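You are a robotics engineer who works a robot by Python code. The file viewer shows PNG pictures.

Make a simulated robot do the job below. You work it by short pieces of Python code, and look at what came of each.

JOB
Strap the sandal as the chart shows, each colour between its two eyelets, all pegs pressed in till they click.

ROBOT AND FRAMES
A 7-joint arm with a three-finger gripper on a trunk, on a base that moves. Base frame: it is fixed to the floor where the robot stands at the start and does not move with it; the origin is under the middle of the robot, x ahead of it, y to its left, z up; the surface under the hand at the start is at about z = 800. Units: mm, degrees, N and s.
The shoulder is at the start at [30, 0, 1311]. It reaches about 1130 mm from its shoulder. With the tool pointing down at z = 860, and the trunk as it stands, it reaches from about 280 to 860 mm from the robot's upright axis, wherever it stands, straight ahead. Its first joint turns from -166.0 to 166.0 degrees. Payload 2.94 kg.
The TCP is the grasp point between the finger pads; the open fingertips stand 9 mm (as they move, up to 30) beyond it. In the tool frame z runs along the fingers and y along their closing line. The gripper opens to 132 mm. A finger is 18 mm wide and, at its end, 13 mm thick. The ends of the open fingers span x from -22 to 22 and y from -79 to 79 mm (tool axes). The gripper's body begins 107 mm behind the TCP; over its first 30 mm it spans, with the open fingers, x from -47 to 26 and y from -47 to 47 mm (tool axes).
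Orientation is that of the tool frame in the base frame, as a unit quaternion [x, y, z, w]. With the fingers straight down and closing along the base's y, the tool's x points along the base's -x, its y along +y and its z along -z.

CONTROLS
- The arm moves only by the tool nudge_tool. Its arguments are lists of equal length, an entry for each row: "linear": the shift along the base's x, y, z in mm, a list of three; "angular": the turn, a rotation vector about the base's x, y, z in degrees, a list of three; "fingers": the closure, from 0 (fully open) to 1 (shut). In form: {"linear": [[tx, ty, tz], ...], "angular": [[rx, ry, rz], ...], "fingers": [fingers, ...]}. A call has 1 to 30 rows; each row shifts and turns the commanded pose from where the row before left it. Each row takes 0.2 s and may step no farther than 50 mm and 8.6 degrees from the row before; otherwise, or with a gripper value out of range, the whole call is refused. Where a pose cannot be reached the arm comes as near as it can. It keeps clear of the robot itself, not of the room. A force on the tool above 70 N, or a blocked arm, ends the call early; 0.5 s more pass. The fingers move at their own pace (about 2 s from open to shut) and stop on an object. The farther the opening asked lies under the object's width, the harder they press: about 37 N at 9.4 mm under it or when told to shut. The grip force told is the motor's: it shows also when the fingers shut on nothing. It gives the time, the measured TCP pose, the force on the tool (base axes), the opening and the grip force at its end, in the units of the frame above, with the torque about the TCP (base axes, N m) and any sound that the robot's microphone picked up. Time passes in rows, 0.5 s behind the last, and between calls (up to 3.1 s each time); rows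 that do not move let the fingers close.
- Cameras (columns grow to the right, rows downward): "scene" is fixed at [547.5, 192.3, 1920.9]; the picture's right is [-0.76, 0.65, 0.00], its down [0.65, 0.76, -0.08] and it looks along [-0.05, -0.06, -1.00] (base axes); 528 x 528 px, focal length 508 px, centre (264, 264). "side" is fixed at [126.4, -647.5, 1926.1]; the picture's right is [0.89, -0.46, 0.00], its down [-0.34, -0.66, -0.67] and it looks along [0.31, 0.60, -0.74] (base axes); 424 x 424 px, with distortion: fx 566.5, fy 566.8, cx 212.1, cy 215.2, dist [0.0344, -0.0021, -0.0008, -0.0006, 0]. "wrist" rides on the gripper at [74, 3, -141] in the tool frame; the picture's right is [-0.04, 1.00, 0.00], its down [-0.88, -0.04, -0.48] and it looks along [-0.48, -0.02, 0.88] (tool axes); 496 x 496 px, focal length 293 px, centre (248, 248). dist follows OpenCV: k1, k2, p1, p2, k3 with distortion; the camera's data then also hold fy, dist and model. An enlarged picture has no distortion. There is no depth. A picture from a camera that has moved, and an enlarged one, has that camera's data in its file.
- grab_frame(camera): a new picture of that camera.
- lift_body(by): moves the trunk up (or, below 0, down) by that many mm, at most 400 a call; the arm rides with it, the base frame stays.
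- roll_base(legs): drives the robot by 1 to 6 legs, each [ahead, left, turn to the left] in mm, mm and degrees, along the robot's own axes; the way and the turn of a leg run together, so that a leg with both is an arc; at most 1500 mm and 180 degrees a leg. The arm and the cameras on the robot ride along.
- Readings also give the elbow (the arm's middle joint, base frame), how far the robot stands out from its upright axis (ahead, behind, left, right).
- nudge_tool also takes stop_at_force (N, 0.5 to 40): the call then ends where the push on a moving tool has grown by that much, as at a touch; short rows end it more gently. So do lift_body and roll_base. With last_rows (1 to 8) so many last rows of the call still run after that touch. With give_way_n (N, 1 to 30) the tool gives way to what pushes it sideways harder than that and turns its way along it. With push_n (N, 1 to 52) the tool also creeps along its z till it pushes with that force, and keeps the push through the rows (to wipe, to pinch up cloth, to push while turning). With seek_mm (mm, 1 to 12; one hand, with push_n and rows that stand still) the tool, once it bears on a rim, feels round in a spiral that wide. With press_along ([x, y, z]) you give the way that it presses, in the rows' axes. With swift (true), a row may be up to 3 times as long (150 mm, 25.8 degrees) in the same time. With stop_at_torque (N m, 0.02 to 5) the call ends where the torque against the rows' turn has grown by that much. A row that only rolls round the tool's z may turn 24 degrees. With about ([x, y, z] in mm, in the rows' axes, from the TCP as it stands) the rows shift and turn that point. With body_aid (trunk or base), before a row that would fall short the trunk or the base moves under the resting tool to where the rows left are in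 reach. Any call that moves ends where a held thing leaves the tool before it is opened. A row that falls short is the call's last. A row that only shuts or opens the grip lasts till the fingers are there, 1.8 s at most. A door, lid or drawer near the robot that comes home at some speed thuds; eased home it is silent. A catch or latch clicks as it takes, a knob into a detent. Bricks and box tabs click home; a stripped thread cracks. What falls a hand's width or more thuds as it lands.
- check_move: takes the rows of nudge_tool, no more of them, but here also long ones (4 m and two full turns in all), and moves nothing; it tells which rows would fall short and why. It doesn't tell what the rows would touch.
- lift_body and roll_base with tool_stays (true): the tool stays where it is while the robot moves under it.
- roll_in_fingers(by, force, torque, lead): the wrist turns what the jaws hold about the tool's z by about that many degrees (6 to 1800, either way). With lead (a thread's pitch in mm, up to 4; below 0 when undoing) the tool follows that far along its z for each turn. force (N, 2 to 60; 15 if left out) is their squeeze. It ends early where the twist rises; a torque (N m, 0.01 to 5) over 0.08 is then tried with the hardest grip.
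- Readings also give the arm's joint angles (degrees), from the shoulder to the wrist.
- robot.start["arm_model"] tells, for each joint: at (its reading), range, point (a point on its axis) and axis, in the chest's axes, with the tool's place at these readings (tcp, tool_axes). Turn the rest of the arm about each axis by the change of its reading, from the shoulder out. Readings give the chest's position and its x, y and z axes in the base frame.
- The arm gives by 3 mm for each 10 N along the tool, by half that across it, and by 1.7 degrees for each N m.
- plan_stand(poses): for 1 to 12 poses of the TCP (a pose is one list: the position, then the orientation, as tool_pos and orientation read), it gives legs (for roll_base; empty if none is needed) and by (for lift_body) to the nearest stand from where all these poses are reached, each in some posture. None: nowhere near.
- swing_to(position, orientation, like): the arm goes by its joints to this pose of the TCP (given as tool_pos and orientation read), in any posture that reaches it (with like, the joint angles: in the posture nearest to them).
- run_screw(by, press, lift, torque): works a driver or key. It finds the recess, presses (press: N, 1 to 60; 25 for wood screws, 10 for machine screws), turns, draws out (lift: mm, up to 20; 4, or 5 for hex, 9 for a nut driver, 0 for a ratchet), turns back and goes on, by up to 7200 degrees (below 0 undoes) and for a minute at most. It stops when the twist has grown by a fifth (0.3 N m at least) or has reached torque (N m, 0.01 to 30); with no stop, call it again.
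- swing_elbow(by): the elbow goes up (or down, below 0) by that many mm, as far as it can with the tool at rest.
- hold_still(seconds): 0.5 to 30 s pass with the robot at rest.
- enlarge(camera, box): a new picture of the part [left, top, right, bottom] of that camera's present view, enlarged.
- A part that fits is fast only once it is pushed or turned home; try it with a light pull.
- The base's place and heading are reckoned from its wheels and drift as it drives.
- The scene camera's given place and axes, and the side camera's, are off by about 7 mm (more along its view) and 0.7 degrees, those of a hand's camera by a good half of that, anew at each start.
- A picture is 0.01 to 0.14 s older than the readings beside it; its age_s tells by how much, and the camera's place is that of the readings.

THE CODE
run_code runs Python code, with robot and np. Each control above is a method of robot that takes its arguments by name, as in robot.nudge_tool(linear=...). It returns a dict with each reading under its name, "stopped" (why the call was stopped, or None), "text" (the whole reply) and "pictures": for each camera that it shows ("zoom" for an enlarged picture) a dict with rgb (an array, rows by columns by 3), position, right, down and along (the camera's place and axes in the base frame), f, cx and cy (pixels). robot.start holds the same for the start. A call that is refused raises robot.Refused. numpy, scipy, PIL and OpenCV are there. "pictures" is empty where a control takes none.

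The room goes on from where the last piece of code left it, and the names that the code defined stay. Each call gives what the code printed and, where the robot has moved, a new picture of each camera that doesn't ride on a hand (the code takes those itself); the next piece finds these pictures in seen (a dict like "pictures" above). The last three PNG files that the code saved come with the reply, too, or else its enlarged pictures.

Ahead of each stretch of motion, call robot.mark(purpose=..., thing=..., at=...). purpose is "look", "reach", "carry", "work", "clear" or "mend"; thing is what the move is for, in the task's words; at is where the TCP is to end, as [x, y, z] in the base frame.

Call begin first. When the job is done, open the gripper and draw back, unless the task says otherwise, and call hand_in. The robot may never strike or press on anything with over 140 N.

Request:
begin()

```text
The code runs in /workdir/runs/start0.
t: 0.0
tool_pos: [511.9, -164.4, 1080.8]
orientation: [0.001, 1.0, 0.001, -0.001]
wrist_force: [0.9, 0.9, 0.1]
moment: [0.04, -0.01, 0.02]
opening: 131.8
gripper_force: 0.0
joint angles: [18.9, 12.5, 30.6, 101.5, 0.1, 35.2, -19.0]
elbow: [249.9, -75.0, 1663.4]
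trunk travel left (down, up): [-375.0, 165.0]
robot x, y, heading: [-2.9, -0.5, 0.1]
stands out: [575.0, 270.0, 286.0, 270.0]
chest position: [5.7, 0.5, 1310.0]
chest axes: [[1.0, 0.0, -0.0042], [0.0, 1.0, 0.0003], [0.0042, -0.0003, 1.0]]
at 0 s; pictures: scene, side
```

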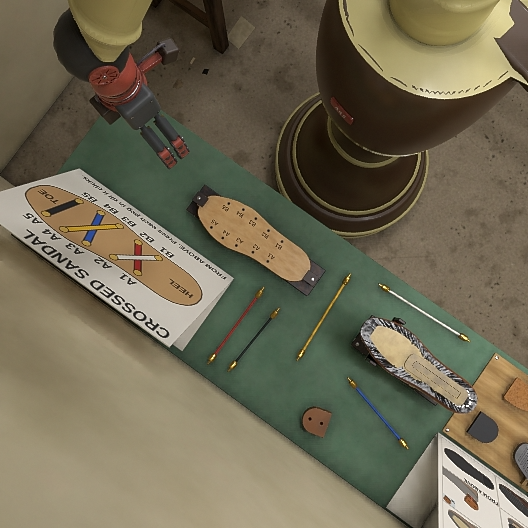

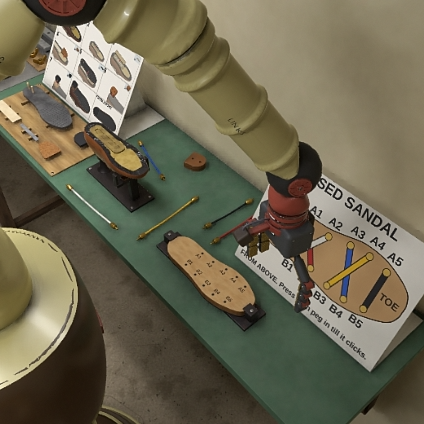

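```python
from PIL import Image
print(robot.start.keys())
print(robot.start['text'])
print(robot.start['arm_model'])
def save(p,name):
    Image.fromarray(np.asarray(p['rgb']).astype(np.uint8)).save(name)
z1=robot.enlarge(camera='scene',box=[0,150,240,390])
print(z1['text'])
p=z1['pictures']['zoom']; print({k:v for k,v in p.items() if k!='rgb'}, p['rgb'].shape)
save(p,'a.png')
z2=robot.enlarge(camera='scene',box=[180,170,330,320]); save(z2['pictures']['zoom'],'b.png')
z3=robot.enlarge(camera='side',box=[250,170,424,344]); save(z3['pictures']['zoom'],'c.png')
```

```text
dict_keys(['stopped', 'text', 't', 'tool_pos', 'orientation', 'wrist_force', 'moment', 'opening', 'gripper_force', 'joint angles', 'elbow', 'trunk travel left (down, up)', 'robot x, y, heading', 'stands out', 'chest position', 'chest axes', 'pictures', 'arm_model'])
t: 0.0
tool_pos: [511.9, -164.4, 1080.8]
orientation: [0.001, 1.0, 0.001, -0.001]
wrist_force: [0.9, 0.9, 0.1]
moment: [0.04, -0.01, 0.02]
opening: 131.8
gripper_force: 0.0
joint angles: [18.9, 12.5, 30.6, 101.5, 0.1, 35.2, -19.0]
elbow: [249.9, -75.0, 1663.4]
trunk travel left (down, up): [-375.0, 165.0]
robot x, y, heading: [-2.9, -0.5, 0.1]
stands out: [575.0, 270.0, 286.0, 270.0]
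chest position: [5.7, 0.5, 1310.0]
chest axes: [[1.0, 0.0, -0.0042], [0.0, 1.0, 0.0003], [0.0042, -0.0003, 1.0]]
{'at': [18.94, 12.45, 30.64, 101.54, 0.07, 35.2, -19.0], 'range': [[-164.0, 164.0], [-84.0, 118.0], [-26.0, 95.0], [2.0, 147.0], [-164.0, 164.0], [-115.0, 115.0], [-172.0, 172.0]], 'point': [[25.2, 0.3, -176.8], [24.5, 0.4, 1.2], [69.2, -15.2, 219.7], [241.8, -74.6, 355.3], [346.6, -110.4, 272.1], [501.2, -163.2, 43.9], [501.7, -163.3, -26.1]], 'axis': [[0.0042, -0.0003, -1.0], [0.3245, 0.9459, 0.0011], [0.3245, 0.9459, 0.0011], [0.3245, 0.9459, 0.0011], [0.5509, -0.1881, -0.8131], [0.3255, 0.9455, 0.0019], [0.0072, -0.0005, -1.0]], 'slides': [False, False, False, False, False, False, False], 'tcp': [503.1, -163.4, -224.1], 'tool_axes': [[-1.0, -0.0001, -0.0072], [-0.0001, 1.0, -0.0005], [0.0072, -0.0005, -1.0]]}
2.20 times; it has an f, cx and cy of its own
{'position': array([ 547.5,  192.3, 1920.9]), 'right': array([-0.7619,  0.6477,  0.    ]), 'down': array([ 0.6455,  0.7593, -0.0822]), 'along': array([-0.0532, -0.0626, -0.9966]), 'f': 1116.5, 'cx': 580.8, 'cy': 250.8, 'age_s': 0.112} (528, 528, 3)
at 0 s; pictures: a.png, b.png, c.png
```

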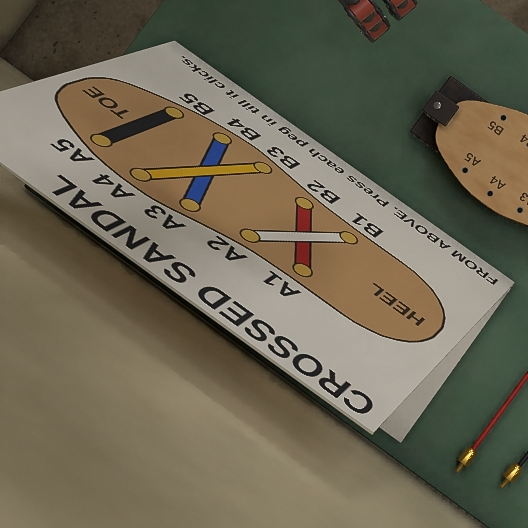

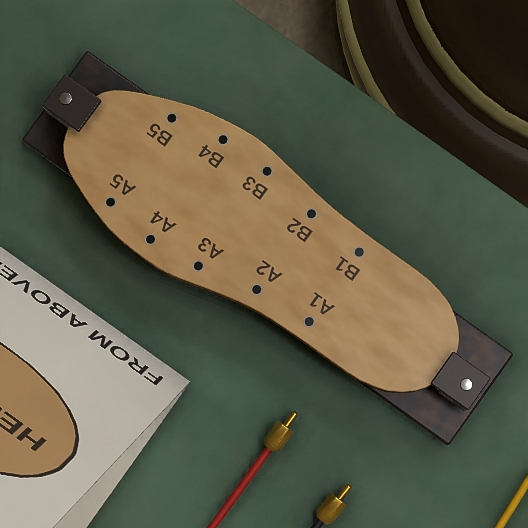

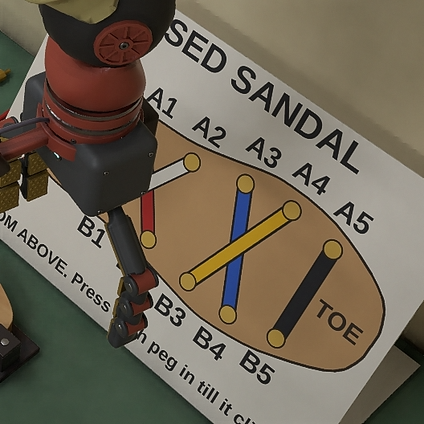

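```python
z1=robot.enlarge(camera='scene',box=[195,275,295,375]); save(z1['pictures']['zoom'],'a.png')
z2=robot.enlarge(camera='scene',box=[280,255,480,455]); save(z2['pictures']['zoom'],'b.png')
z3=robot.enlarge(camera='side',box=[120,180,290,350]); save(z3['pictures']['zoom'],'c.png')
```

```text
at 0 s; pictures: a.png, b.png, c.png
```

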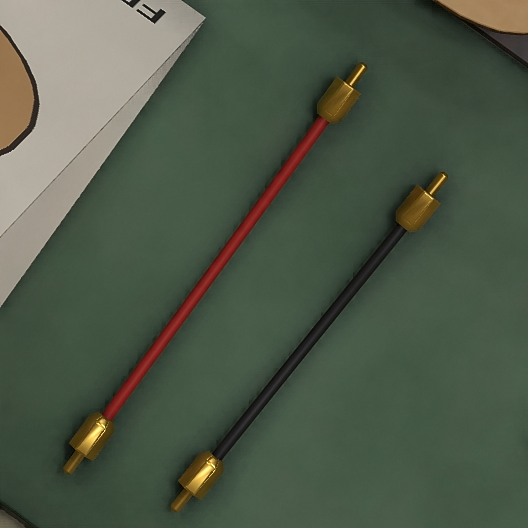

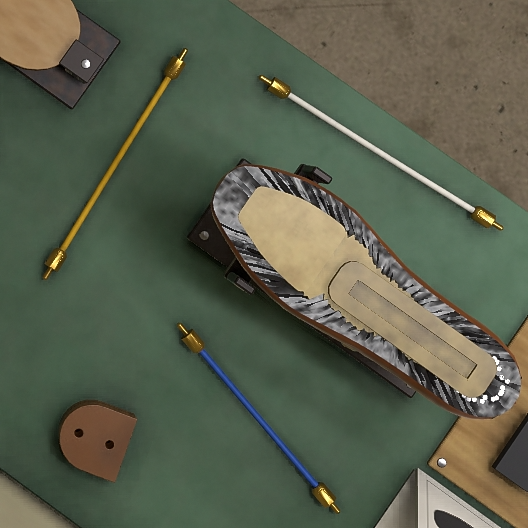

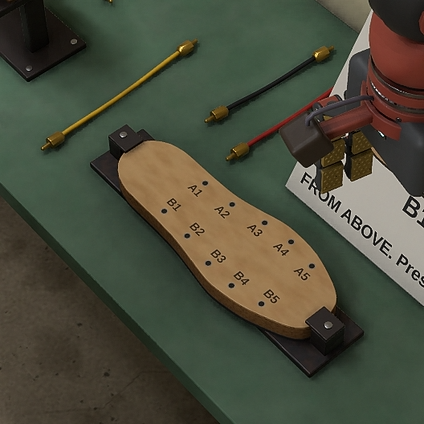

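```python
w=robot.grab_frame(camera='wrist'); print(w['text']); pw=w['pictures']['wrist']; print({k:v for k,v in pw.items() if k!='rgb'}); save(pw,'a.png')
z2=robot.enlarge(camera='scene',box=[20,175,180,335]); 
Image.fromarray(z2['pictures']['zoom']['rgb']).rotate(180+33,resample=Image.BICUBIC,expand=True).save('b.png')
z3=robot.enlarge(camera='side',box=[190,185,270,265]); save(z3['pictures']['zoom'],'c.png')
```

```text
taken
{'position': array([ 437.7, -160.3, 1219.9]), 'right': array([4.280e-02, 9.991e-01, 8.000e-04]), 'down': array([ 0.8792, -0.038 ,  0.4748]), 'along': array([ 0.4743, -0.0196, -0.8801]), 'f': 292.6, 'cx': 248.0, 'cy': 248.0, 'age_s': 0.122}
at 0 s; pictures: a.png, b.png, c.png
```

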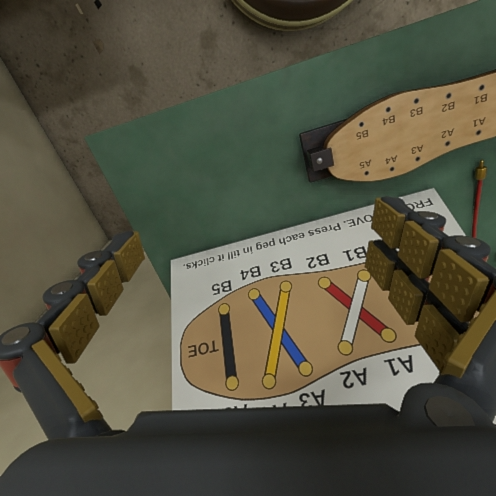

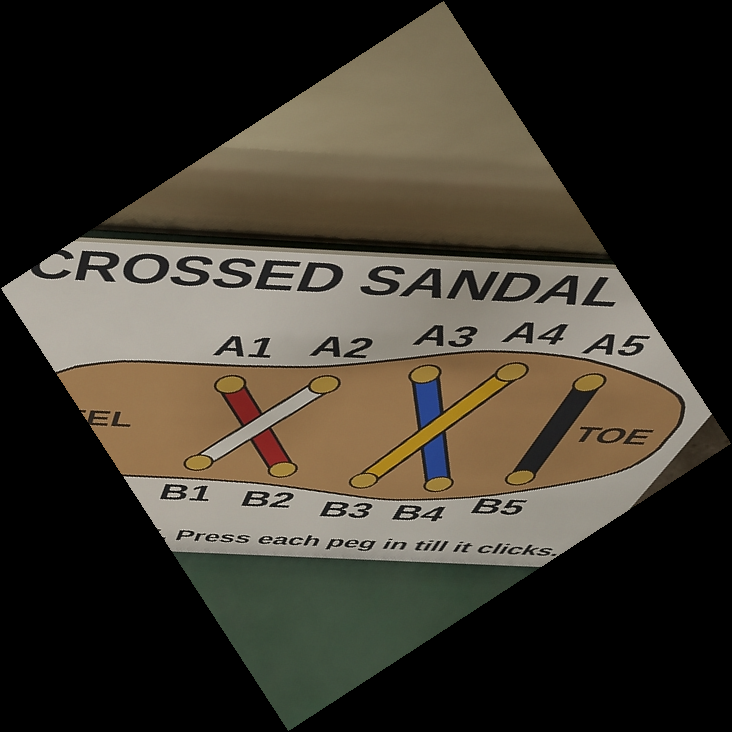

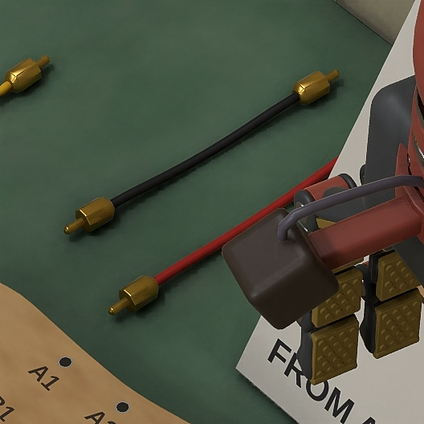

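```python
z1=robot.enlarge(camera='wrist',box=[346,185,496,335]); save(z1['pictures']['zoom'],'a.png')
z2=robot.enlarge(camera='scene',box=[120,100,208,188]); save(z2['pictures']['zoom'],'b.png')
z3=robot.enlarge(camera='side',box=[235,210,345,320]); save(z3['pictures']['zoom'],'c.png')
for k,v in robot.start['pictures'].items(): print(k,{a:b for a,b in v.items() if a!='rgb'})
```

```text
scene {'position': array([ 547.5,  192.3, 1920.9]), 'right': array([-0.7619,  0.6477,  0.    ]), 'down': array([ 0.6455,  0.7593, -0.0822]), 'along': array([-0.0532, -0.0626, -0.9966]), 'f': 507.5, 'cx': 264.0, 'cy': 264.0, 'age_s': 0.112}
wrist {'position': array([ 437.7, -160.3, 1219.9]), 'right': array([4.280e-02, 9.991e-01, 8.000e-04]), 'down': array([ 0.8792, -0.038 ,  0.4748]), 'along': array([ 0.4743, -0.0196, -0.8801]), 'f': 292.6, 'cx': 248.0, 'cy': 248.0, 'age_s': 0.122}
side {'position': array([ 126.4, -647.5, 1926.1]), 'right': array([ 0.8872, -0.4615,  0.    ]), 'down': array([-0.3417, -0.6569, -0.6721]), 'along': array([ 0.3102,  0.5963, -0.7405]), 'f': 566.5, 'cx': 212.1, 'cy': 215.2, 'fy': 566.8, 'dist': array([ 0.0344, -0.0021, -0.0008, -0.0006,  0.    ]), 'model': 'radial', 'age_s': 0.108}
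at 0 s; pictures: a.png, b.png, c.png
```

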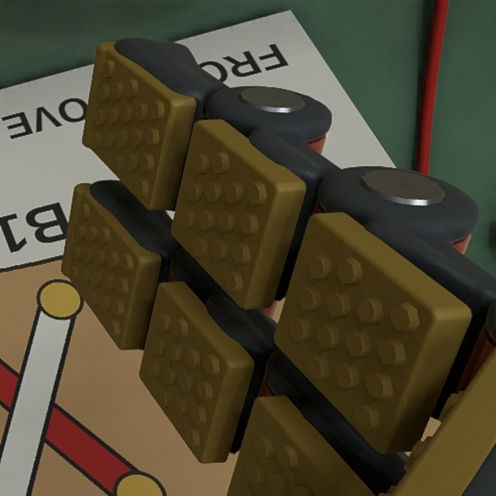

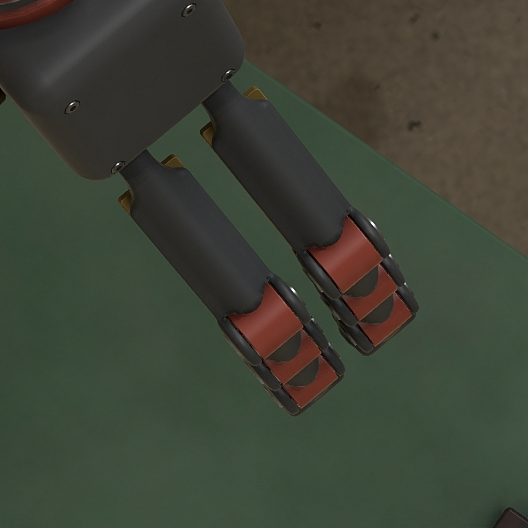

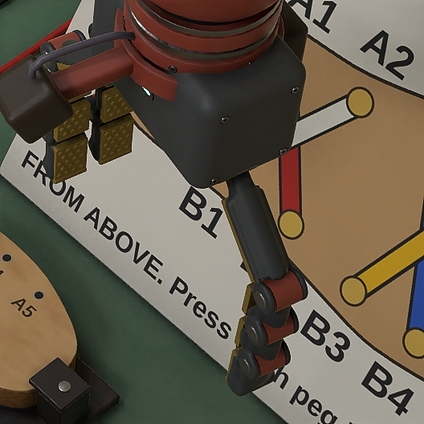

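```python
import cv2
from scipy.spatial.transform import Rotation as Rot
from scipy import ndimage as ndi
from scipy.optimize import least_squares
np.set_printoptions(precision=2,suppress=True,linewidth=150)
def ray(p,u,v):
    d=np.array(p['along'])+np.array(p['right'])*(u-p['cx'])/p['f']+np.array(p['down'])*(v-p['cy'])/p.get('fy',p['f'])
    return np.array(p['position'],float), d/np.linalg.norm(d)
def onz(p,u,v,z):
    o,d=ray(p,u,v); return o+d*(z-o[2])/d[2]
def proj(p,X):
    X=np.asarray(X,float)-p['position']; z=X@p['along']
    return np.stack([p['cx']+p['f']*(X@p['right'])/z,p['cy']+p.get('fy',p['f'])*(X@p['down'])/z],-1)
def tri(rays):
    A=np.zeros((3,3));b=np.zeros(3)
    for o,d in rays:
        M=np.eye(3)-np.outer(d,d);A+=M;b+=M@o
    X=np.linalg.solve(A,b)
    return X,[np.linalg.norm(np.cross(X-o,d)) for o,d in rays]
def zoom(cam,box,name=None):
    p=robot.enlarge(camera=cam,box=[int(b) for b in box])['pictures']['zoom']
    if name: save(p,name)
    return p
def dark(p,u,v,r=9):
    g=p['rgb'].astype(float)[...,0]
    for _ in range(3):
        u0,v0=int(round(u)),int(round(v))
        s=g[v0-r:v0+r+1,u0-r:u0+r+1]
        bg=np.median(np.r_[s[0],s[-1],s[:,0],s[:,-1]]); lo=s.min()
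        w=np.clip((bg-s)/(bg-lo)-0.35,0,0.4)
        lab,n=ndi.label(w>0); k=lab.flat[np.argmin(np.where(np.hypot(*np.mgrid[-r:r+1,-r:r+1])<r*0.6,s,999))]
        w=w*(lab==k)
        yy,xx=np.mgrid[v0-r:v0+r+1,u0-r:u0+r+1]
        u,v=(w*xx).sum()/w.sum(),(w*yy).sum()/w.sum()
    return np.array([u+0.5,v+0.5])
S0=zoom('scene',[180,170,330,320]); D0=zoom('side',[120,180,290,350]); W0=zoom('wrist',[346,50,496,200],'a.png')
sc=dict(B5=(171.5,118),B4=(223,139.5),B3=(267,171),B2=(311.5,214),B1=(359,252),A5=(110,202),A4=(150,239),A3=(198,266),A2=(256.5,289),A1=(309,321.5))
sd=dict(A1=(205,183),A2=(232,204),A3=(264,222),A4=(291,241),A5=(312,266),B1=(164,211),B2=(186,235),B3=(207,263),B4=(231,285),B5=(261,303))
obs0={}
for k in sorted(sc):
    a=dark(S0,*sc[k]); b=dark(D0,*sd[k],r=6)
    X,e=tri([ray(S0,*a),ray(D0,*b)])
    obs0[k]=[(S0,a),(D0,b)]
    print(k,a,b,X,np.round(e,1), proj(W0,X))
```

```text
A1 [309.22 321.6 ] [205.2  183.15] [489.29 121.72 853.28] [9.7 9.7] [479.35 259.79]
A2 [256.7  289.55] [232.26 204.46] [500.63  86.62 853.1 ] [9.5 9.5] [368.76 298.08]
A3 [198.43 265.95] [264.73 222.93] [517.9   53.04 852.72] [9.3 9.3] [262.05 351.37]
A4 [150.49 239.36] [291.06 241.96] [529.31  22.08 852.71] [9.1 9.1] [171.18 386.26]
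A5 [110.52 202.14] [311.91 266.09] [533.03 -10.83 852.88] [9. 9.] [ 81.44 400.1 ]
B1 [359.25 252.13] [164.22 211.12] [439.34 109.31 853.97] [9.8 9.8] [495.91  98.52]
B2 [311.52 213.76] [187.25 235.94] [445.95  73.04 853.83] [9.6 9.6] [377.63 126.82]
B3 [267.08 171.25] [208.25 263.25] [449.42  36.04 853.94] [9.4 9.4] [262.68 144.01]
B4 [223.02 139.64] [231.51 285.59] [457.08   4.11 853.97] [9.3 9.3] [161.95 174.08]
B5 [171.83 118.13] [261.36 303.83] [471.95 -25.96 853.96] [9. 9.] [ 66.15 226.  ]
at 0 s; pictures: a.png
```

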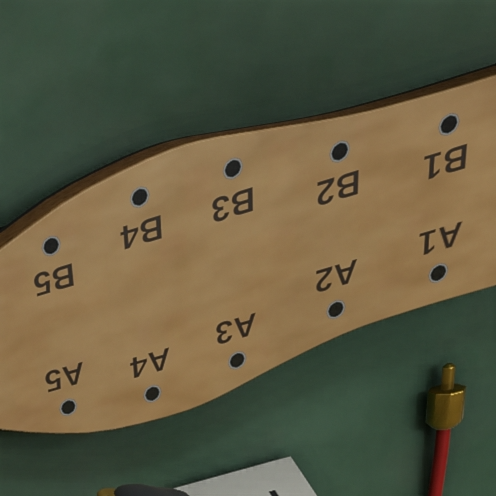

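```python
Wp=zoom('wrist',[456,150,496,190],'a.png')
Sp=zoom('scene',[250,280,290,320],'b.png')
Dp=zoom('side',[196,215,230,249],'c.png')
```

```text
at 0 s; pictures: a.png, b.png, c.png
```

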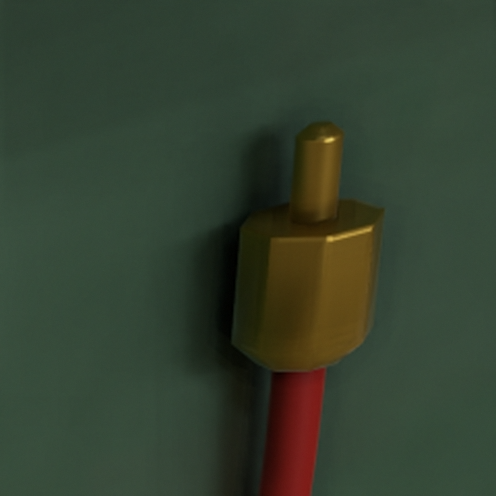

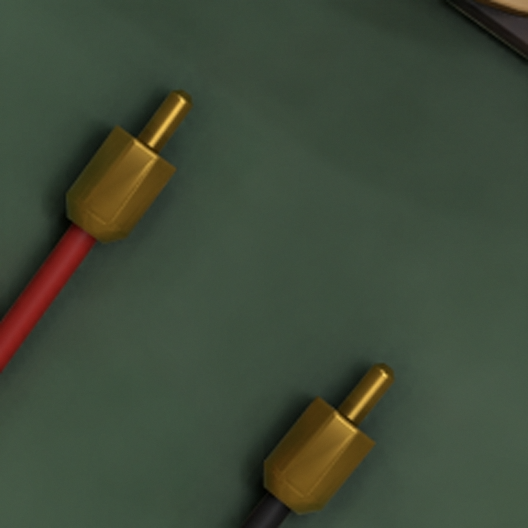

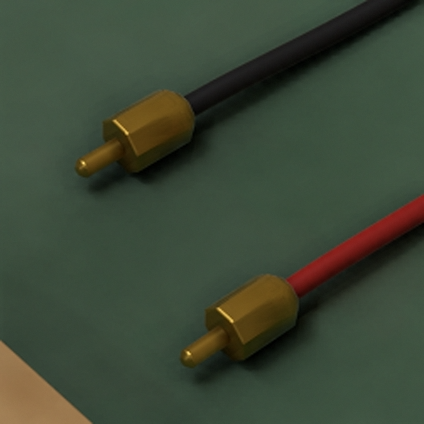

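```python
WL=zoom('wrist',[0,200,170,370],'a.png')
WR=zoom('wrist',[350,185,440,275],'b.png')
WT=zoom('wrist',[60,60,400,400],'c.png')
wr=dict(B5=(51,246),B4=(140,197),B3=(233,168),B2=(339,151),B1=(448,124),A5=(68,407),A4=(152,394),A3=(237,360),A2=(336,309),A1=(438,272))
for k in sorted(wr):
    a=dark(W0,*wr[k],r=13); obs0[k].append((W0,a))
    print(k,a,tri([ray(*[q[0],*q[1]]) for q in (obs0[k][0],obs0[k][2])]),tri([ray(*[q[0],*q[1]]) for q in (obs0[k][1],obs0[k][2])]))
```

```text
A1 [438.29 273.08] (array([487.67, 123.1 , 836.93]), [np.float64(8.259908621978353), np.float64(8.259908621978564)]) (array([491.41, 101.74, 868.68]), [np.float64(3.517440166600278), np.float64(3.5174401666002555)])
A2 [335.83 309.49] (array([499.06,  87.36, 839.15]), [np.float64(7.932832998839649), np.float64(7.9328329988396815)]) (array([498.59,  59.63, 882.37]), [np.float64(2.211940849436284), np.float64(2.2119408494362145)])
A3 [237.14 360.32] (array([516.24,  53.35, 841.75]), [np.float64(7.452500943598607), np.float64(7.4525009435985625)]) (array([511.7 ,  22.99, 892.09]), [np.float64(0.3443476066504037), np.float64(0.34434760665044306)])
A4 [152.4  393.73] (array([527.46,  22.22, 844.45]), [np.float64(6.976709690430355), np.float64(6.976709690430302)]) (array([524.66,  -0.33, 884.01]), [np.float64(1.2613918883328685), np.float64(1.261391888332825)])
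A5 [ 68.32 407.34] (array([530.92, -10.54, 847.64]), [np.float64(6.599153495747361), np.float64(6.599153495747371)]) (array([533.31, -22.6 , 868.31]), [np.float64(2.2039066009117385), np.float64(2.203906600911813)])
B1 [448.95 124.41] (array([437.73, 111.04, 836.16]), [np.float64(9.120470355256057), np.float64(9.12047035525623)]) (array([446.21,  97.96, 857.4 ]), [np.float64(3.2372081339118544), np.float64(3.2372081339120395)])
B2 [339.75 151.55] (array([444.67,  74.13, 838.39]), [np.float64(8.99161107515209), np.float64(8.991611075152132)]) (array([452.1 ,  60.56, 861.38]), [np.float64(2.2842278160982428), np.float64(2.2842278160983223)])
B3 [232.88 168.57] (array([448.47,  36.67, 841.07]), [np.float64(8.872588376168268), np.float64(8.872588376168254)]) (array([455.52,  24.96, 862.06]), [np.float64(1.3091681502368284), np.float64(1.309168150236814)])
B4 [139.72 197.18] (array([456.31,   4.54, 844.16]), [np.float64(8.619634671581638), np.float64(8.619634671581474)]) (array([463.2 ,  -4.86, 861.08]), [np.float64(0.3602874109127109), np.float64(0.36028741091271643)])
B5 [ 51.15 246.02] (array([471.18, -25.5 , 848.01]), [np.float64(8.098611123349801), np.float64(8.098611123349608)]) (array([478.02, -32.42, 858.9 ]), [np.float64(0.5644904098435182), np.float64(0.5644904098435336)])
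at 0 s; pictures: a.png, b.png, c.png
```

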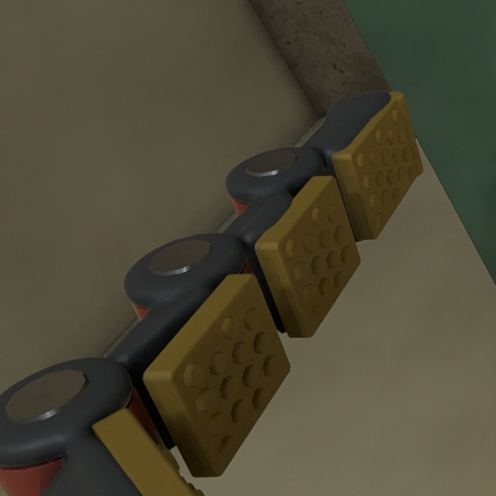

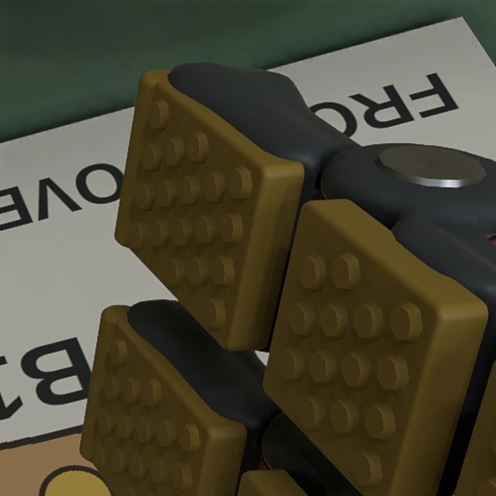

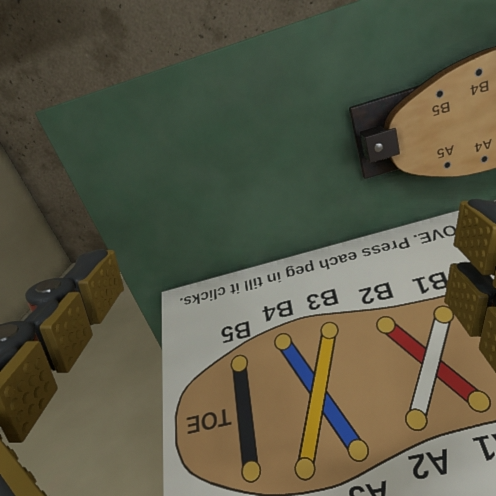

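```python
R0=robot.start
def pose(r): return np.array(r['tool_pos'],float), Rot.from_quat(r['orientation'])
def meta(p): return {k:v for k,v in p.items() if k!='rgb'}
OBS=[]  # (cam, meta, uv, id, sigma_px, toolpose)
def add(cam,p,uv,id,s=1.0,tp=None): OBS.append((cam,meta(p),np.array(uv,float),id,s,tp))
for k,l in obs0.items():
    for c,(p,a) in zip(('scene','side','wrist'),l): add(c,p,a,k,0.5)
SC=zoom('scene',[0,150,240,390]); DC=zoom('side',[250,170,424,344])
for k,v in dict(A5=(101,140),B5=(174,112),B4=(220,137),A4=(141,175),A3=(191,204),B3=(262,168),B2=(303,202),A2=(252,236),A1=(303,270),B1=(348,238)).items(): add('scene',SC,np.array(v)+.5,'c'+k)
for k,v in dict(A2=(192,161),A3=(245,184),A4=(292,210),A5=(333,249),B2=(148,241),B3=(188,282),B4=(228,314),B5=(276,338)).items(): add('side',DC,np.array(v)+.5,'c'+k)
for k,v in dict(B5=(239,363),B4=(283,341),B3=(329,330),B2=(386,325),B1=(443,314),A5=(251,471),A4=(304,468),A3=(358,450),A2=(416,419),A1=(479,400)).items(): add('wrist',WT,np.array(v)+.5,'c'+k)
add('scene',Sp,(186,91),'redtip',3); add('side',Dp,(181,361),'redtip',3); add('wrist',Wp,(321,127),'redtip',5)
add('scene',Sp,(388,365),'blktip',3); add('side',Dp,(76,171),'blktip',3)
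add('scene',S0,(66,99),'scrT'); add('side',D0,(327,325),'scrT'); add('wrist',WT,(378.5,147),'scrT')
add('scene',S0,(466.5,384.5),'scrH'); add('side',D0,(123.5,133.5),'scrH')
TP={'fS+':(9,-65.9,9),'fS-':(-9,-65.9,9),'fa':(22,65.9,9),'fb':(4,65.9,9),'fc':(-4,65.9,9),'fd':(-22,65.9,9)}
tp0=pose(R0)
for k,(p,v) in {'fS+':(WL,(402,93)),'fS-':(WL,(424,170)),'fa':(WR,(141,73)),'fb':(WR,(115,238)),'fc':(WR,(104,308)),'fd':(WR,(79,453))}.items():
    add('wrist',p,v,k,5,tp0); print(k,v,proj(p,tp0[0]+tp0[1].apply(TP[k])))
CAL={c:np.zeros(6) for c in ('scene','side','wrist')}
def fix(cam,p,c=None):
    c=CAL[cam] if c is None else c
    M=np.stack([p['right'],p['down'],p['along']],1).astype(float)
    U,_,Vt=np.linalg.svd(M); M=U@Vt
    q=dict(p); q['position']=np.array(p['position'])+M@c[:3]
    M2=M@Rot.from_rotvec(np.radians(c[3:])).as_matrix()
    q['right'],q['down'],q['along']=M2.T
    return q
PTS={}
EY=[a+str(i) for a in 'AB' for i in range(1,6)]
ZPRI={'redtip':(806.5,3),'blktip':(806.5,3)}
def bundle(verbose=True):
    ids=sorted({o[3] for o in OBS if o[3] not in TP})
    for i in ids:
        if i not in PTS: PTS[i]=tri([ray(fix(o[0],o[1]),*o[2]) for o in OBS if o[3]==i])[0]
    cams=('scene','side','wrist')
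    x0=np.r_[np.concatenate([CAL[c] for c in cams]),np.concatenate([PTS[i] for i in ids])]
    def res(x,det=False):
        C={c:x[6*i:6*i+6] for i,c in enumerate(cams)}; P={i:x[18+3*j:21+3*j] for j,i in enumerate(ids)}
        r=[];cache={}
        for cam,p,uv,i,s,tp in OBS:
            key=(cam,tuple(p['position']),tuple(p['along']),p['f'],p['cx'],p['cy'])
            if key not in cache: cache[key]=fix(cam,p,C[cam])
            X=tp[0]+tp[1].apply(TP[i]) if i in TP else P[i]
            r.append((proj(cache[key],X)-uv)/s)
        if det: return r
        r=list(np.concatenate(r))
        for c in cams:
            k=0.6 if c=='wrist' else 1
            r+=list(C[c][:3]/(np.array([6,6,10])*k))+list(C[c][3:]/(0.6*k))
        zs=np.array([P[e][2] for e in EY]); r+=list((zs-zs.mean())/0.1)
        for i,(z,s) in ZPRI.items():
            if i in P: r.append((P[i][2]-z)/s)
        return np.array(r)
    s=least_squares(res,x0,loss='soft_l1',f_scale=2.0)
    for i,c in enumerate(cams): CAL[c]=s.x[6*i:6*i+6]
    for j,i in enumerate(ids): PTS[i]=s.x[18+3*j:21+3*j]
    cov=np.linalg.inv(s.jac.T@s.jac); sd=np.sqrt(np.diag(cov))
    if verbose:
        print('cost',s.cost,len(OBS))
        for i,c in enumerate(cams): print(c,CAL[c],sd[6*i:6*i+6])
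        for j,i in enumerate(ids):
            if not i.startswith('c'): print(i,PTS[i],sd[18+3*j:21+3*j])
        for o,r in zip(OBS,res(s.x,True)):
            if np.abs(r).max()>2.5: print('  big',o[0],o[3],r)
bundle()
```

```text
fS+ (402, 93) [370.74  84.78]
fS- (424, 170) [392.06 166.37]
fa (141, 73) [108.18  68.39]
fb (115, 238) [ 80.1  240.13]
fc (104, 308) [ 68.55 310.77]
fd (79, 453) [ 44.39 458.45]
cost 12.980317521498845 74
scene [-8.21  0.09 16.69 -0.55 -0.33  0.1 ] [5.11 4.78 4.43 0.26 0.27 0.23]
side [-0.08  4.38  2.22 -0.23 -0.13 -0.12] [4.43 4.41 5.41 0.2  0.2  0.22]
wrist [-4.63 -0.33 -3.73 -0.07 -0.12  0.34] [0.74 0.76 0.89 0.23 0.2  0.21]
A1 [497.1  123.4  830.48] [1.46 1.87 1.94]
A2 [508.6   88.05 830.48] [1.4  1.67 1.94]
A3 [526.15  54.22 830.48] [1.36 1.5  1.94]
A4 [537.76  23.06 830.48] [1.34 1.35 1.94]
A5 [541.6  -10.02 830.48] [1.3  1.19 1.94]
B1 [446.79 111.   830.48] [1.41 1.8  1.94]
B2 [453.58  74.48 830.48] [1.33 1.6  1.94]
B3 [457.23  37.22 830.48] [1.25 1.41 1.94]
B4 [465.06   5.09 830.48] [1.2  1.25 1.95]
B5 [480.2  -25.19 830.49] [1.17 1.12 1.95]
blktip [541.8  214.31 804.94] [1.77 2.3  2.16]
redtip [538.02 158.79 804.92] [1.64 2.03 2.1 ]
scrH [450.5  213.41 836.42] [1.71 2.34 2.58]
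scrT [521.29 -74.99 834.61] [1.3  1.05 2.37]
at 0 s; pictures: 023_zoom.png, 024_zoom.png
```

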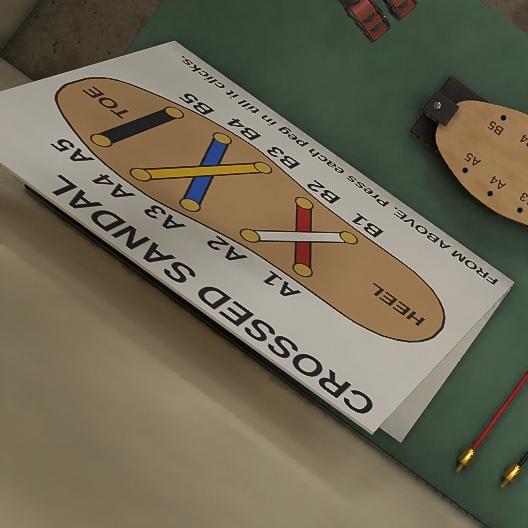

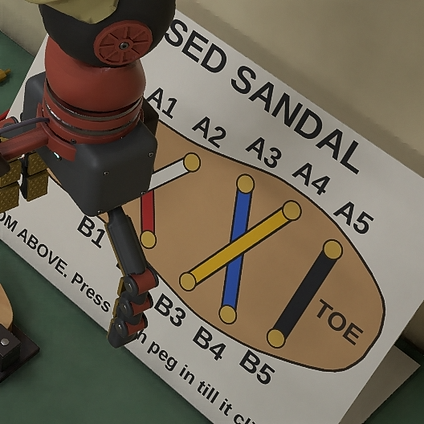

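```python
SF=fix('scene',robot.start['pictures']['scene'])
def sc_box(box,u,v,n=528): 
    k=(box[2]-box[0])/n; return box[0]+u*k, box[1]+v*k
b1=[195,275,295,375]; b2=[280,255,480,455]
ends=dict(red=[(b1,364,65),(b1,66,472)],black=[(b1,445,173),(b1,174,510)],yellow=[(b2,185,48),(b2,45,278)],white=[(b2,260,77),(b2,502,228)],blue=[(b2,180,324),(b2,338,512)])
ENDS={}
for k,l in ends.items():
    P=[onz(SF,*sc_box(*e),805.5) for e in l]; d=P[0]-P[1]; ENDS[k]=P
    print(k,P,np.linalg.norm(d),np.degrees(np.arctan2(d[1],d[0])))
for k in sorted(PTS):
    if k.startswith('c'): print(k,PTS[k])
C=np.array([PTS[k] for k in PTS if k.startswith('c')]); c0=C.mean(0); n=np.linalg.svd(C-c0)[2][2]; n*=np.sign(n[2]); print(c0,n)
SCf=fix('scene',SC)
for uv in [(513,283),(373,434),(175,41),(0,170)]:
    o,d=ray(SCf,*uv); print(uv,o+d*((c0-o)@n)/(d@n))
CH=(c0,n)
def ortho(p,z,x0,x1,y0,y1,k=1.0):
    xs=np.arange(x1,x0,-1/k); ys=np.arange(y1,y0,-1/k)
    X,Y=np.meshgrid(xs,ys,indexing='ij'); uv=proj(p,np.stack([X,Y,np.full_like(X,z)],-1))-0.5
    return cv2.remap(np.ascontiguousarray(p['rgb']).astype(np.uint8),uv[...,0].astype(np.float32),uv[...,1].astype(np.float32),cv2.INTER_CUBIC)
im=ortho(SF,805,200,900,-350,750)
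for x in range(200,901,100): cv2.line(im,(0,900-x),(1100,900-x),(255,255,255),1); cv2.putText(im,str(x),(2,900-x-2),0,0.4,(255,255,0))
for y in range(-300,751,100): cv2.line(im,(750-y,0),(750-y,700),(255,255,255),1); cv2.putText(im,str(y),(750-y+2,12),0,0.4,(255,255,0))
Image.fromarray(im).save('a.png')
```

```text
red [array([538.81, 159.31, 805.5 ]), array([737.78, 206.42, 805.5 ])] 204.47113252654796 -166.67922517528476
black [array([542.24, 214.33, 805.5 ]), array([714.23, 246.45, 805.5 ])] 174.96298386225854 -169.42131325659233
yellow [array([377.02, 257.09, 805.5 ]), array([586.18, 324.11, 805.5 ])] 219.62872040299553 -162.23339566522026
white [array([345.99, 314.81, 805.5 ]), array([277.77, 533.95, 805.5 ])] 229.5179155782075 -72.70900774934321
blue [array([527.1 , 422.69, 805.5 ]), array([528.55, 616.21, 805.5 ])] 193.53476869160758 -90.42700087218446
cA1 [701.49  -8.79 964.37]
cA2 [716.34 -58.93 968.15]
cA3 [ 735.34 -109.03  981.04]
cA4 [ 750.83 -153.71  985.07]
cA5 [ 758.84 -199.9   980.3 ]
cB1 [662.9  -19.21 894.68]
cB2 [673.24 -71.41 892.77]
cB3 [ 683.2  -122.83  884.24]
cB4 [ 693.62 -168.82  886.36]
cB5 [ 710.78 -212.18  895.15]
[ 708.66 -112.48  933.21] [-0.84 -0.21  0.5 ]
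(513, 283) [577.4  101.59 803.19]
(373, 434) [ 723.98  139.88 1063.75]
(175, 41) [ 678.83 -304.53  803.55]
(0, 170) [ 811.26 -194.68 1070.25]
at 0 s; pictures: a.png
```

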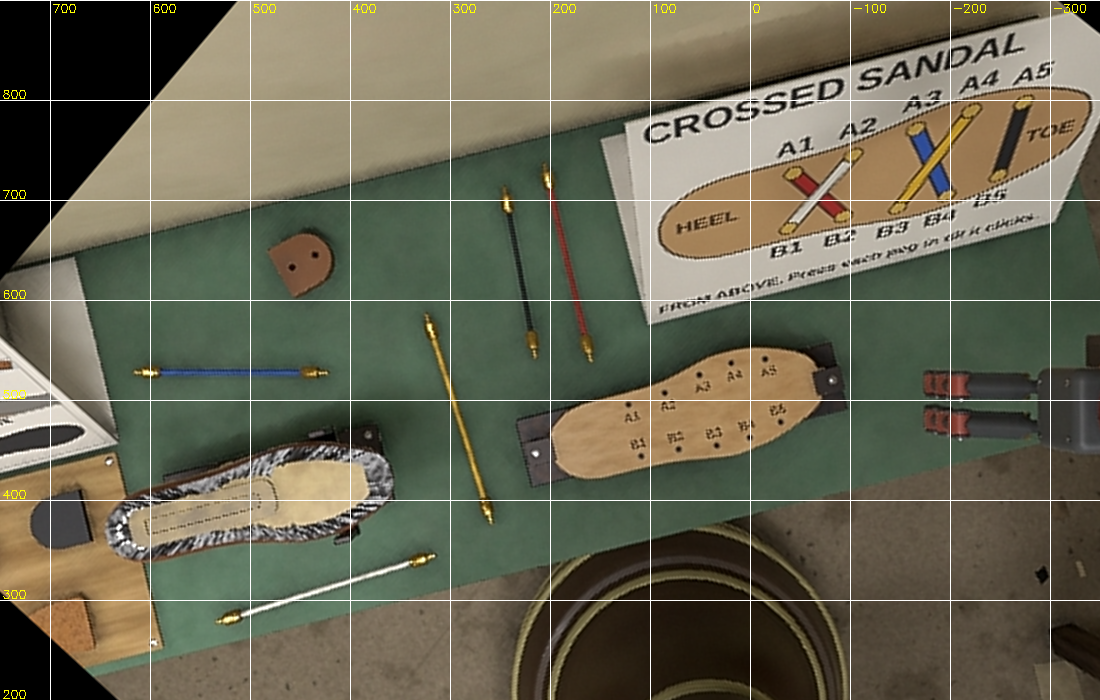

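```python
UP=np.array([0,0,1.])
LAST=robot.start; FING=0.0
def frame(az,tilt):
    """tool x points to azimuth az; tilt>0: x rises (fingers point toward az), tilt<0: x dips"""
    p=np.array([np.cos(np.radians(az)),np.sin(np.radians(az)),0]); t=np.radians(tilt)
    x=np.cos(t)*p+np.sin(t)*UP; z=np.sin(t)*p-np.cos(t)*UP
    return Rot.from_matrix(np.stack([x,np.cross(z,x),z],1))
def rows_from(poses,start=None):
    P,Rr=pose(LAST) if start is None else start
    L=[];A=[]
    for p,r in poses:
        L.append([float(v) for v in p-P]); A.append([float(v) for v in np.degrees((r*Rr.inv()).as_rotvec())]); P,Rr=p,r
    return L,A
def path(ways,v=30,w=6,start=None,ease=True):
    """poses along the waypoints, eased in and out"""
    W=[pose(LAST) if start is None else start]+[(np.array(p,float),r) for p,r in ways]
    c=[max(np.linalg.norm(b[0]-a[0])/v,np.degrees((b[1]*a[1].inv()).magnitude())/w,1e-6) for a,b in zip(W,W[1:])]
    T=np.r_[0,np.cumsum(c)]; n=max(1,int(np.ceil(T[-1]*(1.25 if ease else 1))))
    s=np.arange(1,n+1)/n
    if ease and n>2: s=0.5*s+0.5*(3*s**2-2*s**3)
    out=[]
    for t in s*T[-1]:
        i=min(np.searchsorted(T,t,side='right')-1,len(c)-1); f=(t-T[i])/c[i]; a,b=W[i],W[i+1]
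        out.append((a[0]+f*(b[0]-a[0]),Rot.from_rotvec(f*(b[1]*a[1].inv()).as_rotvec())*a[1]))
    return out
def show(r):
    print({k:r.get(k) for k in ('t','stopped','tool_pos','wrist_force','moment','opening','gripper_force','joint angles')})
    ex=[l for l in r['text'].split('\n') if l.split(':')[0] not in ('t','tool_pos','orientation','wrist_force','moment','opening','gripper_force','joint angles','elbow','trunk travel left (down, up)','robot x, y, heading','stands out','chest position','chest axes')]
    if ex: print('   >>',ex)
def run(poses,fing=None,still=0,**kw):
    global LAST,FING
    if fing is not None: FING=fing
    L,A=rows_from(poses); L+=[[0,0,0]]*still; A+=[[0,0,0]]*still
    LAST=robot.nudge_tool(linear=L,angular=A,fingers=[float(FING)]*len(L),**kw); show(LAST); return LAST
def go(ways,fing=None,v=30,w=6,still=0,**kw): return run(path(ways,v,w),fing,still,**kw)
def check(ways,start=None):
    L,A=rows_from([(np.array(p,float),r) for p,r in ways],start); print(robot.check_move(linear=L,angular=A,fingers=[float(FING)]*len(L))['text'])
def wbox(X,half,cam='wrist',name=None):
    """enlarged picture round the point X"""
    p=robot.grab_frame(camera=cam)['pictures'][cam]; n=p['rgb'].shape[0]
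    u,v=proj(fix(cam,p),X); u=int(np.clip(round(u),half,n-half)); v=int(np.clip(round(v),half,n-half))
    return zoom(cam,[u-half,v-half,u+half,v+half],name)
def eyelets(p,cam='wrist',ids=EY,rmm=4.5,addobs=True):
    q=fix(cam,p); n=p['rgb'].shape[0]
    for k in ids:
        uv=proj(q,PTS[k]); r=int(rmm*q['f']/((PTS[k]-q['position'])@q['along']))+2
        if min(uv)<2*r or max(uv)>n-2*r: continue
        a=dark(p,*uv,r=r); print(k,a,a-uv)
        if addobs: add(cam,p,a,k,0.7)
Rr=frame(-166.7,10)
tipR=np.array([538.3,159.0,805.8])
gR=tipR-Rr.apply([29,0,30+3])
print(gR)
check([(gR+[0,0,60],Rr),(gR,Rr),(gR+[0,0,200],Rr),(PTS['B2']+[0,0,20]-frame(-166,-45).apply([29,0,33]),frame(-166,-45)),(PTS['B2']+[0,0,0]-frame(-166,-45).apply([29,0,33]),frame(-166,-45))])
robot.mark(purpose='reach',thing='red strap peg',at=[float(v) for v in gR])
go([([545,30,1000],frame(-172,6))],fing=0.72)
W1=wbox(np.mean([PTS[e] for e in EY],0),100,name='a.png')
w=robot.grab_frame(camera='wrist')['pictures']['wrist']; save(w,'b.png')
```

```text
[571.67 166.89 833.26]
every row is in reach
{'t': 3.0, 'stopped': None, 'tool_pos': [545.6, 30.7, 1002.4], 'wrist_force': [-0.4, 0.2, -0.3], 'moment': [0.03, 0.0, 0.01], 'opening': 37.0, 'gripper_force': 0.0, 'joint angles': [-3.7, 23.1, 32.4, 94.4, -1.2, 35.8, -3.4]}
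   >> ["joints allow a turn about the tool's z of: [170.0, -160.0]"]
at 3 s; pictures: scene, side, a.png, b.png
```

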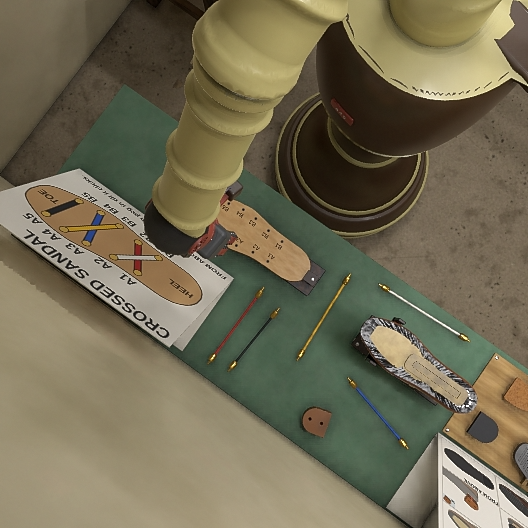

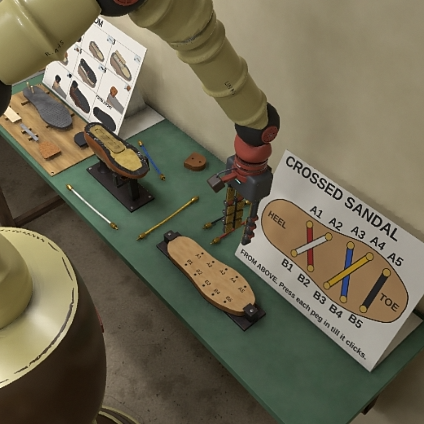

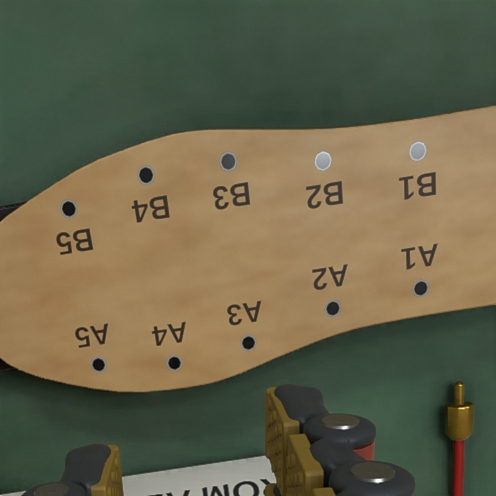

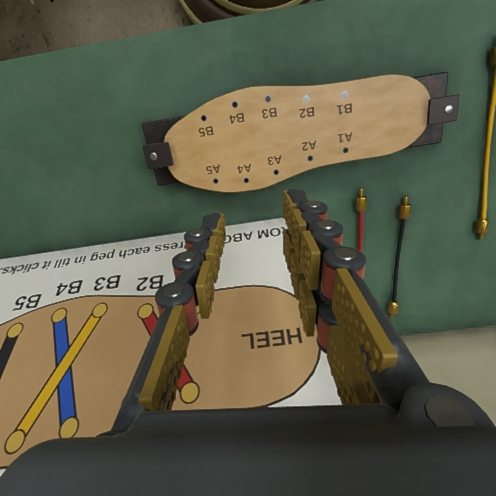

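```python
def dark(p,u,v,r=9):
    im=p['rgb'].astype(float); g=im[...,0]-im[...,2]
    for _ in range(3):
        u0,v0=int(u),int(v)
        s=g[v0-r:v0+r+1,u0-r:u0+r+1]
        bg=np.median(np.r_[s[0],s[-1],s[:,0],s[:,-1]]); lo=np.percentile(s,5)
        w=np.clip((bg-s)/(bg-lo)-0.3,0,0.4)
        lab,n=ndi.label(w>0); k=lab.flat[np.argmin(np.where(np.hypot(*np.mgrid[-r:r+1,-r:r+1])<r*0.6,s,999))]
        w=w*(lab==k)
        yy,xx=np.mgrid[v0-r:v0+r+1,u0-r:u0+r+1]
        u,v=(w*xx).sum()/w.sum()+0.5,(w*yy).sum()/w.sum()+0.5
    return np.array([u,v])
eyelets(W1,rmm=6)
F1=zoom('wrist',[195,165,325,295],'a.png')
P1=zoom('wrist',[345,170,425,250],'b.png')
tp1=pose(LAST)
def tproj(p,X,tp=None,cam='wrist'):
    tp=tp or pose(LAST); return proj(fix(cam,p),tp[0]+tp[1].apply(X))
for z in (26,30): print(z,tproj(F1,[[9,-18.5,z],[-9,-18.5,z],[22,18.5,z],[4,18.5,z],[-4,18.5,z],[-22,18.5,z]]))
print(proj(fix('wrist',P1),[PTS['redtip'],PTS['blktip']]))
```

```text
A1 [420.81 288.33] [-3.78  8.38]
A2 [332.87 308.5 ] [-3.35  8.15]
A3 [248.54 342.99] [-2.95  7.93]
A4 [174.44 363.13] [-2.66  7.68]
A5 [ 98.67 364.75] [-2.26  7.59]
B1 [417.84 151.27] [-3.94  9.46]
B2 [323.07 161.02] [-3.49  9.37]
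B3 [228.34 161.56] [-3.13  9.25]
B4 [146.09 175.2 ] [-2.7   9.16]
B5 [ 68.86 208.88] [-2.4   8.87]
26 [[113.72 177.28]
 [123.12 277.32]
 [344.6   87.11]
 [343.48 195.27]
 [343.01 240.14]
 [342.03 334.66]]
30 [[115.4  168.38]
 [124.55 266.98]
 [341.73  79.65]
 [340.77 186.1 ]
 [340.36 230.32]
 [339.52 323.58]]
[[109.01  93.62]
 [390.35 140.81]]
at 3 s; pictures: a.png, b.png
```

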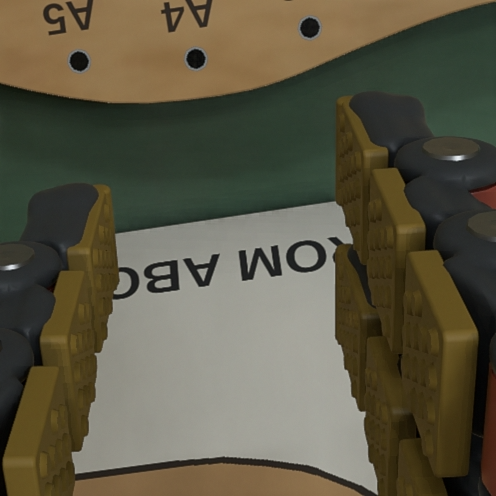

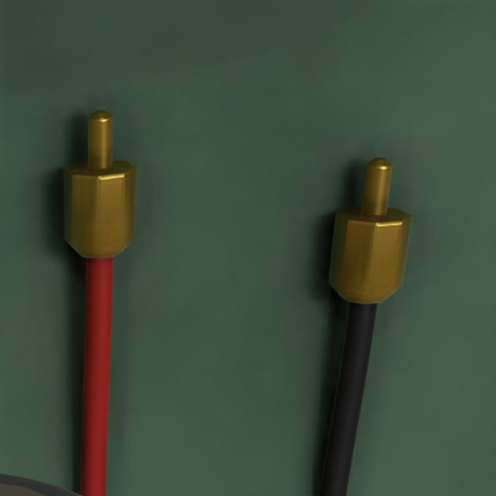

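```python
add('wrist',P1,(101,112.5),'redtip',2); add('wrist',P1,(380,159),'blktip',2)
add('wrist',w,(153.5,156.5),'scrT',.7); add('wrist',w,(448.5,109),'scrH',.7)
bundle()
print(LAST['text']); print(meta(w)); print(tp1[1].inv().apply(w['position']-tp1[0]), tp0[1].inv().apply(pw['position']-tp0[0]))
print(tp1[1].inv().apply([w['right'],w['down'],w['along']])*100, tp0[1].inv().apply([pw['right'],pw['down'],pw['along']])*100)
for z in (22,26): print(z,tproj(F1,[[9,-18.5,z],[-9,-18.5,z],[22,18.5,z],[4,18.5,z],[-4,18.5,z],[-22,18.5,z]]))
```

```text
cost 23.32595905220679 88
scene [-9.84  0.21 19.25 -0.7  -0.46  0.96] [5.28 4.67 1.53 0.25 0.28 0.13]
side [-6.82  3.23  7.87 -0.24  0.38  0.46] [4.52 3.95 2.39 0.17 0.19 0.18]
wrist [-2.97 -1.94 -3.19 -0.36 -0.57  1.1 ] [0.43 0.57 0.84 0.2  0.09 0.09]
A1 [502.27 123.   830.41] [0.62 0.45 0.99]
A2 [513.2   87.61 830.41] [0.67 0.45 0.99]
A3 [530.2   53.65 830.41] [0.74 0.46 0.99]
A4 [541.32  22.4  830.42] [0.8  0.47 0.99]
A5 [544.66 -10.64 830.42] [0.86 0.48 0.99]
B1 [451.92 111.32 830.4 ] [0.61 0.43 0.99]
B2 [458.13  74.85 830.4 ] [0.66 0.43 0.99]
B3 [461.2   37.66 830.41] [0.72 0.43 0.99]
B4 [468.51   5.53 830.41] [0.77 0.43 0.99]
B5 [483.15 -24.88 830.42] [0.82 0.45 0.99]
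blktip [548.42 213.01 804.63] [0.63 0.68 1.37]
redtip [543.81 157.75 804.94] [0.69 0.6  1.3 ]
scrH [456.94 213.39 834.94] [0.61 0.74 1.69]
scrT [523.43 -75.31 835.09] [1.   0.63 1.49]
t: 3.0
tool_pos: [545.6, 30.7, 1002.4]
orientation: [-0.071, 0.996, -0.006, -0.052]
wrist_force: [-0.4, 0.2, -0.3]
moment: [0.03, 0.0, 0.01]
opening: 37.0
gripper_force: 0.0
joint angles: [-3.7, 23.1, 32.4, 94.4, -1.2, 35.8, -3.4]
elbow: [324.9, 19.4, 1608.2]
joints allow a turn about the tool's z of: [170.0, -160.0]
trunk travel left (down, up): [-375.0, 165.0]
robot x, y, heading: [-2.9, -0.5, 0.1]
stands out: [628.0, 270.0, 288.0, 270.0]
chest position: [6.8, 1.3, 1310.2]
chest axes: [[1.0, 0.0, -0.0048], [0.0, 1.0, -0.0012], [0.0048, 0.0012, 1.0]]
{'position': array([ 488.9,   26.7, 1148.9]), 'right': array([-0.1 ,  1.  , -0.01]), 'down': array([0.92, 0.09, 0.38]), 'along': array([ 0.38,  0.03, -0.92]), 'f': 292.6, 'cx': 248.0, 'cy': 248.0, 'age_s': 0.105}
[  71.69    3.43 -139.79] [  74.49    4.23 -138.94]
[[ -4.43  99.9    0.  ]
 [-87.94  -3.9  -47.44]
 [-47.39  -2.1   88.03]] [[ -4.08  99.92   0.11]
 [-87.83  -3.53 -47.66]
 [-47.61  -2.04  87.91]]
22 [[108.37 192.08]
 [119.94 293.28]
 [343.27  96.94]
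 [343.89 206.99]
 [344.15 252.54]
 [344.69 348.28]]
26 [[110.19 182.57]
 [121.47 282.32]
 [340.38  88.96]
 [341.13 197.26]
 [341.43 242.14]
 [342.09 336.61]]
at 3 s; pictures: none, as the robot has not moved
```

```python
g=robot.grab_frame(camera='wrist'); print(g.keys(), meta(g['pictures']['wrist']))
print(meta(W1)); print(LAST['pictures'].keys())
r=robot.hold_still(seconds=0.5); print(r['text'])
g=robot.grab_frame(camera='wrist'); print(meta(g['pictures']['wrist']))
import os; print(os.listdir('.'))
```

```text
dict_keys(['stopped', 'text', 'taken', 'pictures']) {'position': array([ 488.9,   26.7, 1148.9]), 'right': array([-0.1 ,  1.  , -0.01]), 'down': array([0.92, 0.09, 0.38]), 'along': array([ 0.38,  0.03, -0.92]), 'f': 292.6, 'cx': 248.0, 'cy': 248.0, 'age_s': 0.105}
{'position': array([ 488.9,   26.7, 1148.9]), 'right': array([-0.1 ,  1.  , -0.01]), 'down': array([0.92, 0.09, 0.38]), 'along': array([ 0.38,  0.03, -0.92]), 'f': 725.6, 'cx': 178.6, 'cy': 530.7, 'age_s': 0.105}
dict_keys([])
t: 3.5
tool_pos: [545.9, 30.9, 1002.2]
orientation: [-0.071, 0.996, -0.006, -0.052]
wrist_force: [0.7, -0.2, 0.7]
mean force: [0.07, -0.02, -0.28]
moment: [-0.01, -0.01, 0.0]
opening: 37.0
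gripper_force: 0.0
joint angles: [-3.7, 23.1, 32.4, 94.4, -1.2, 35.9, -3.4]
elbow: [324.9, 19.4, 1608.2]
trunk travel left (down, up): [-375.0, 165.0]
robot x, y, heading: [-2.9, -0.5, 0.1]
stands out: [629.0, 270.0, 288.0, 270.0]
chest position: [7.0, 1.5, 1310.1]
chest axes: [[1.0, 0.0, -0.005], [0.0, 1.0, -0.0013], [0.005, 0.0013, 1.0]]
{'position': array([ 489.3,   27. , 1148.8]), 'right': array([-0.1 ,  0.99, -0.01]), 'down': array([0.92, 0.09, 0.38]), 'along': array([ 0.38,  0.03, -0.93]), 'f': 292.6, 'cx': 248.0, 'cy': 248.0, 'age_s': 0.114}
['now.json', '.link', '.new', 'a.png', '.mark', 'c.png', '.shown', 'printed.txt', 'pics', 'b.png']
at 4 s; pictures: scene, side
```

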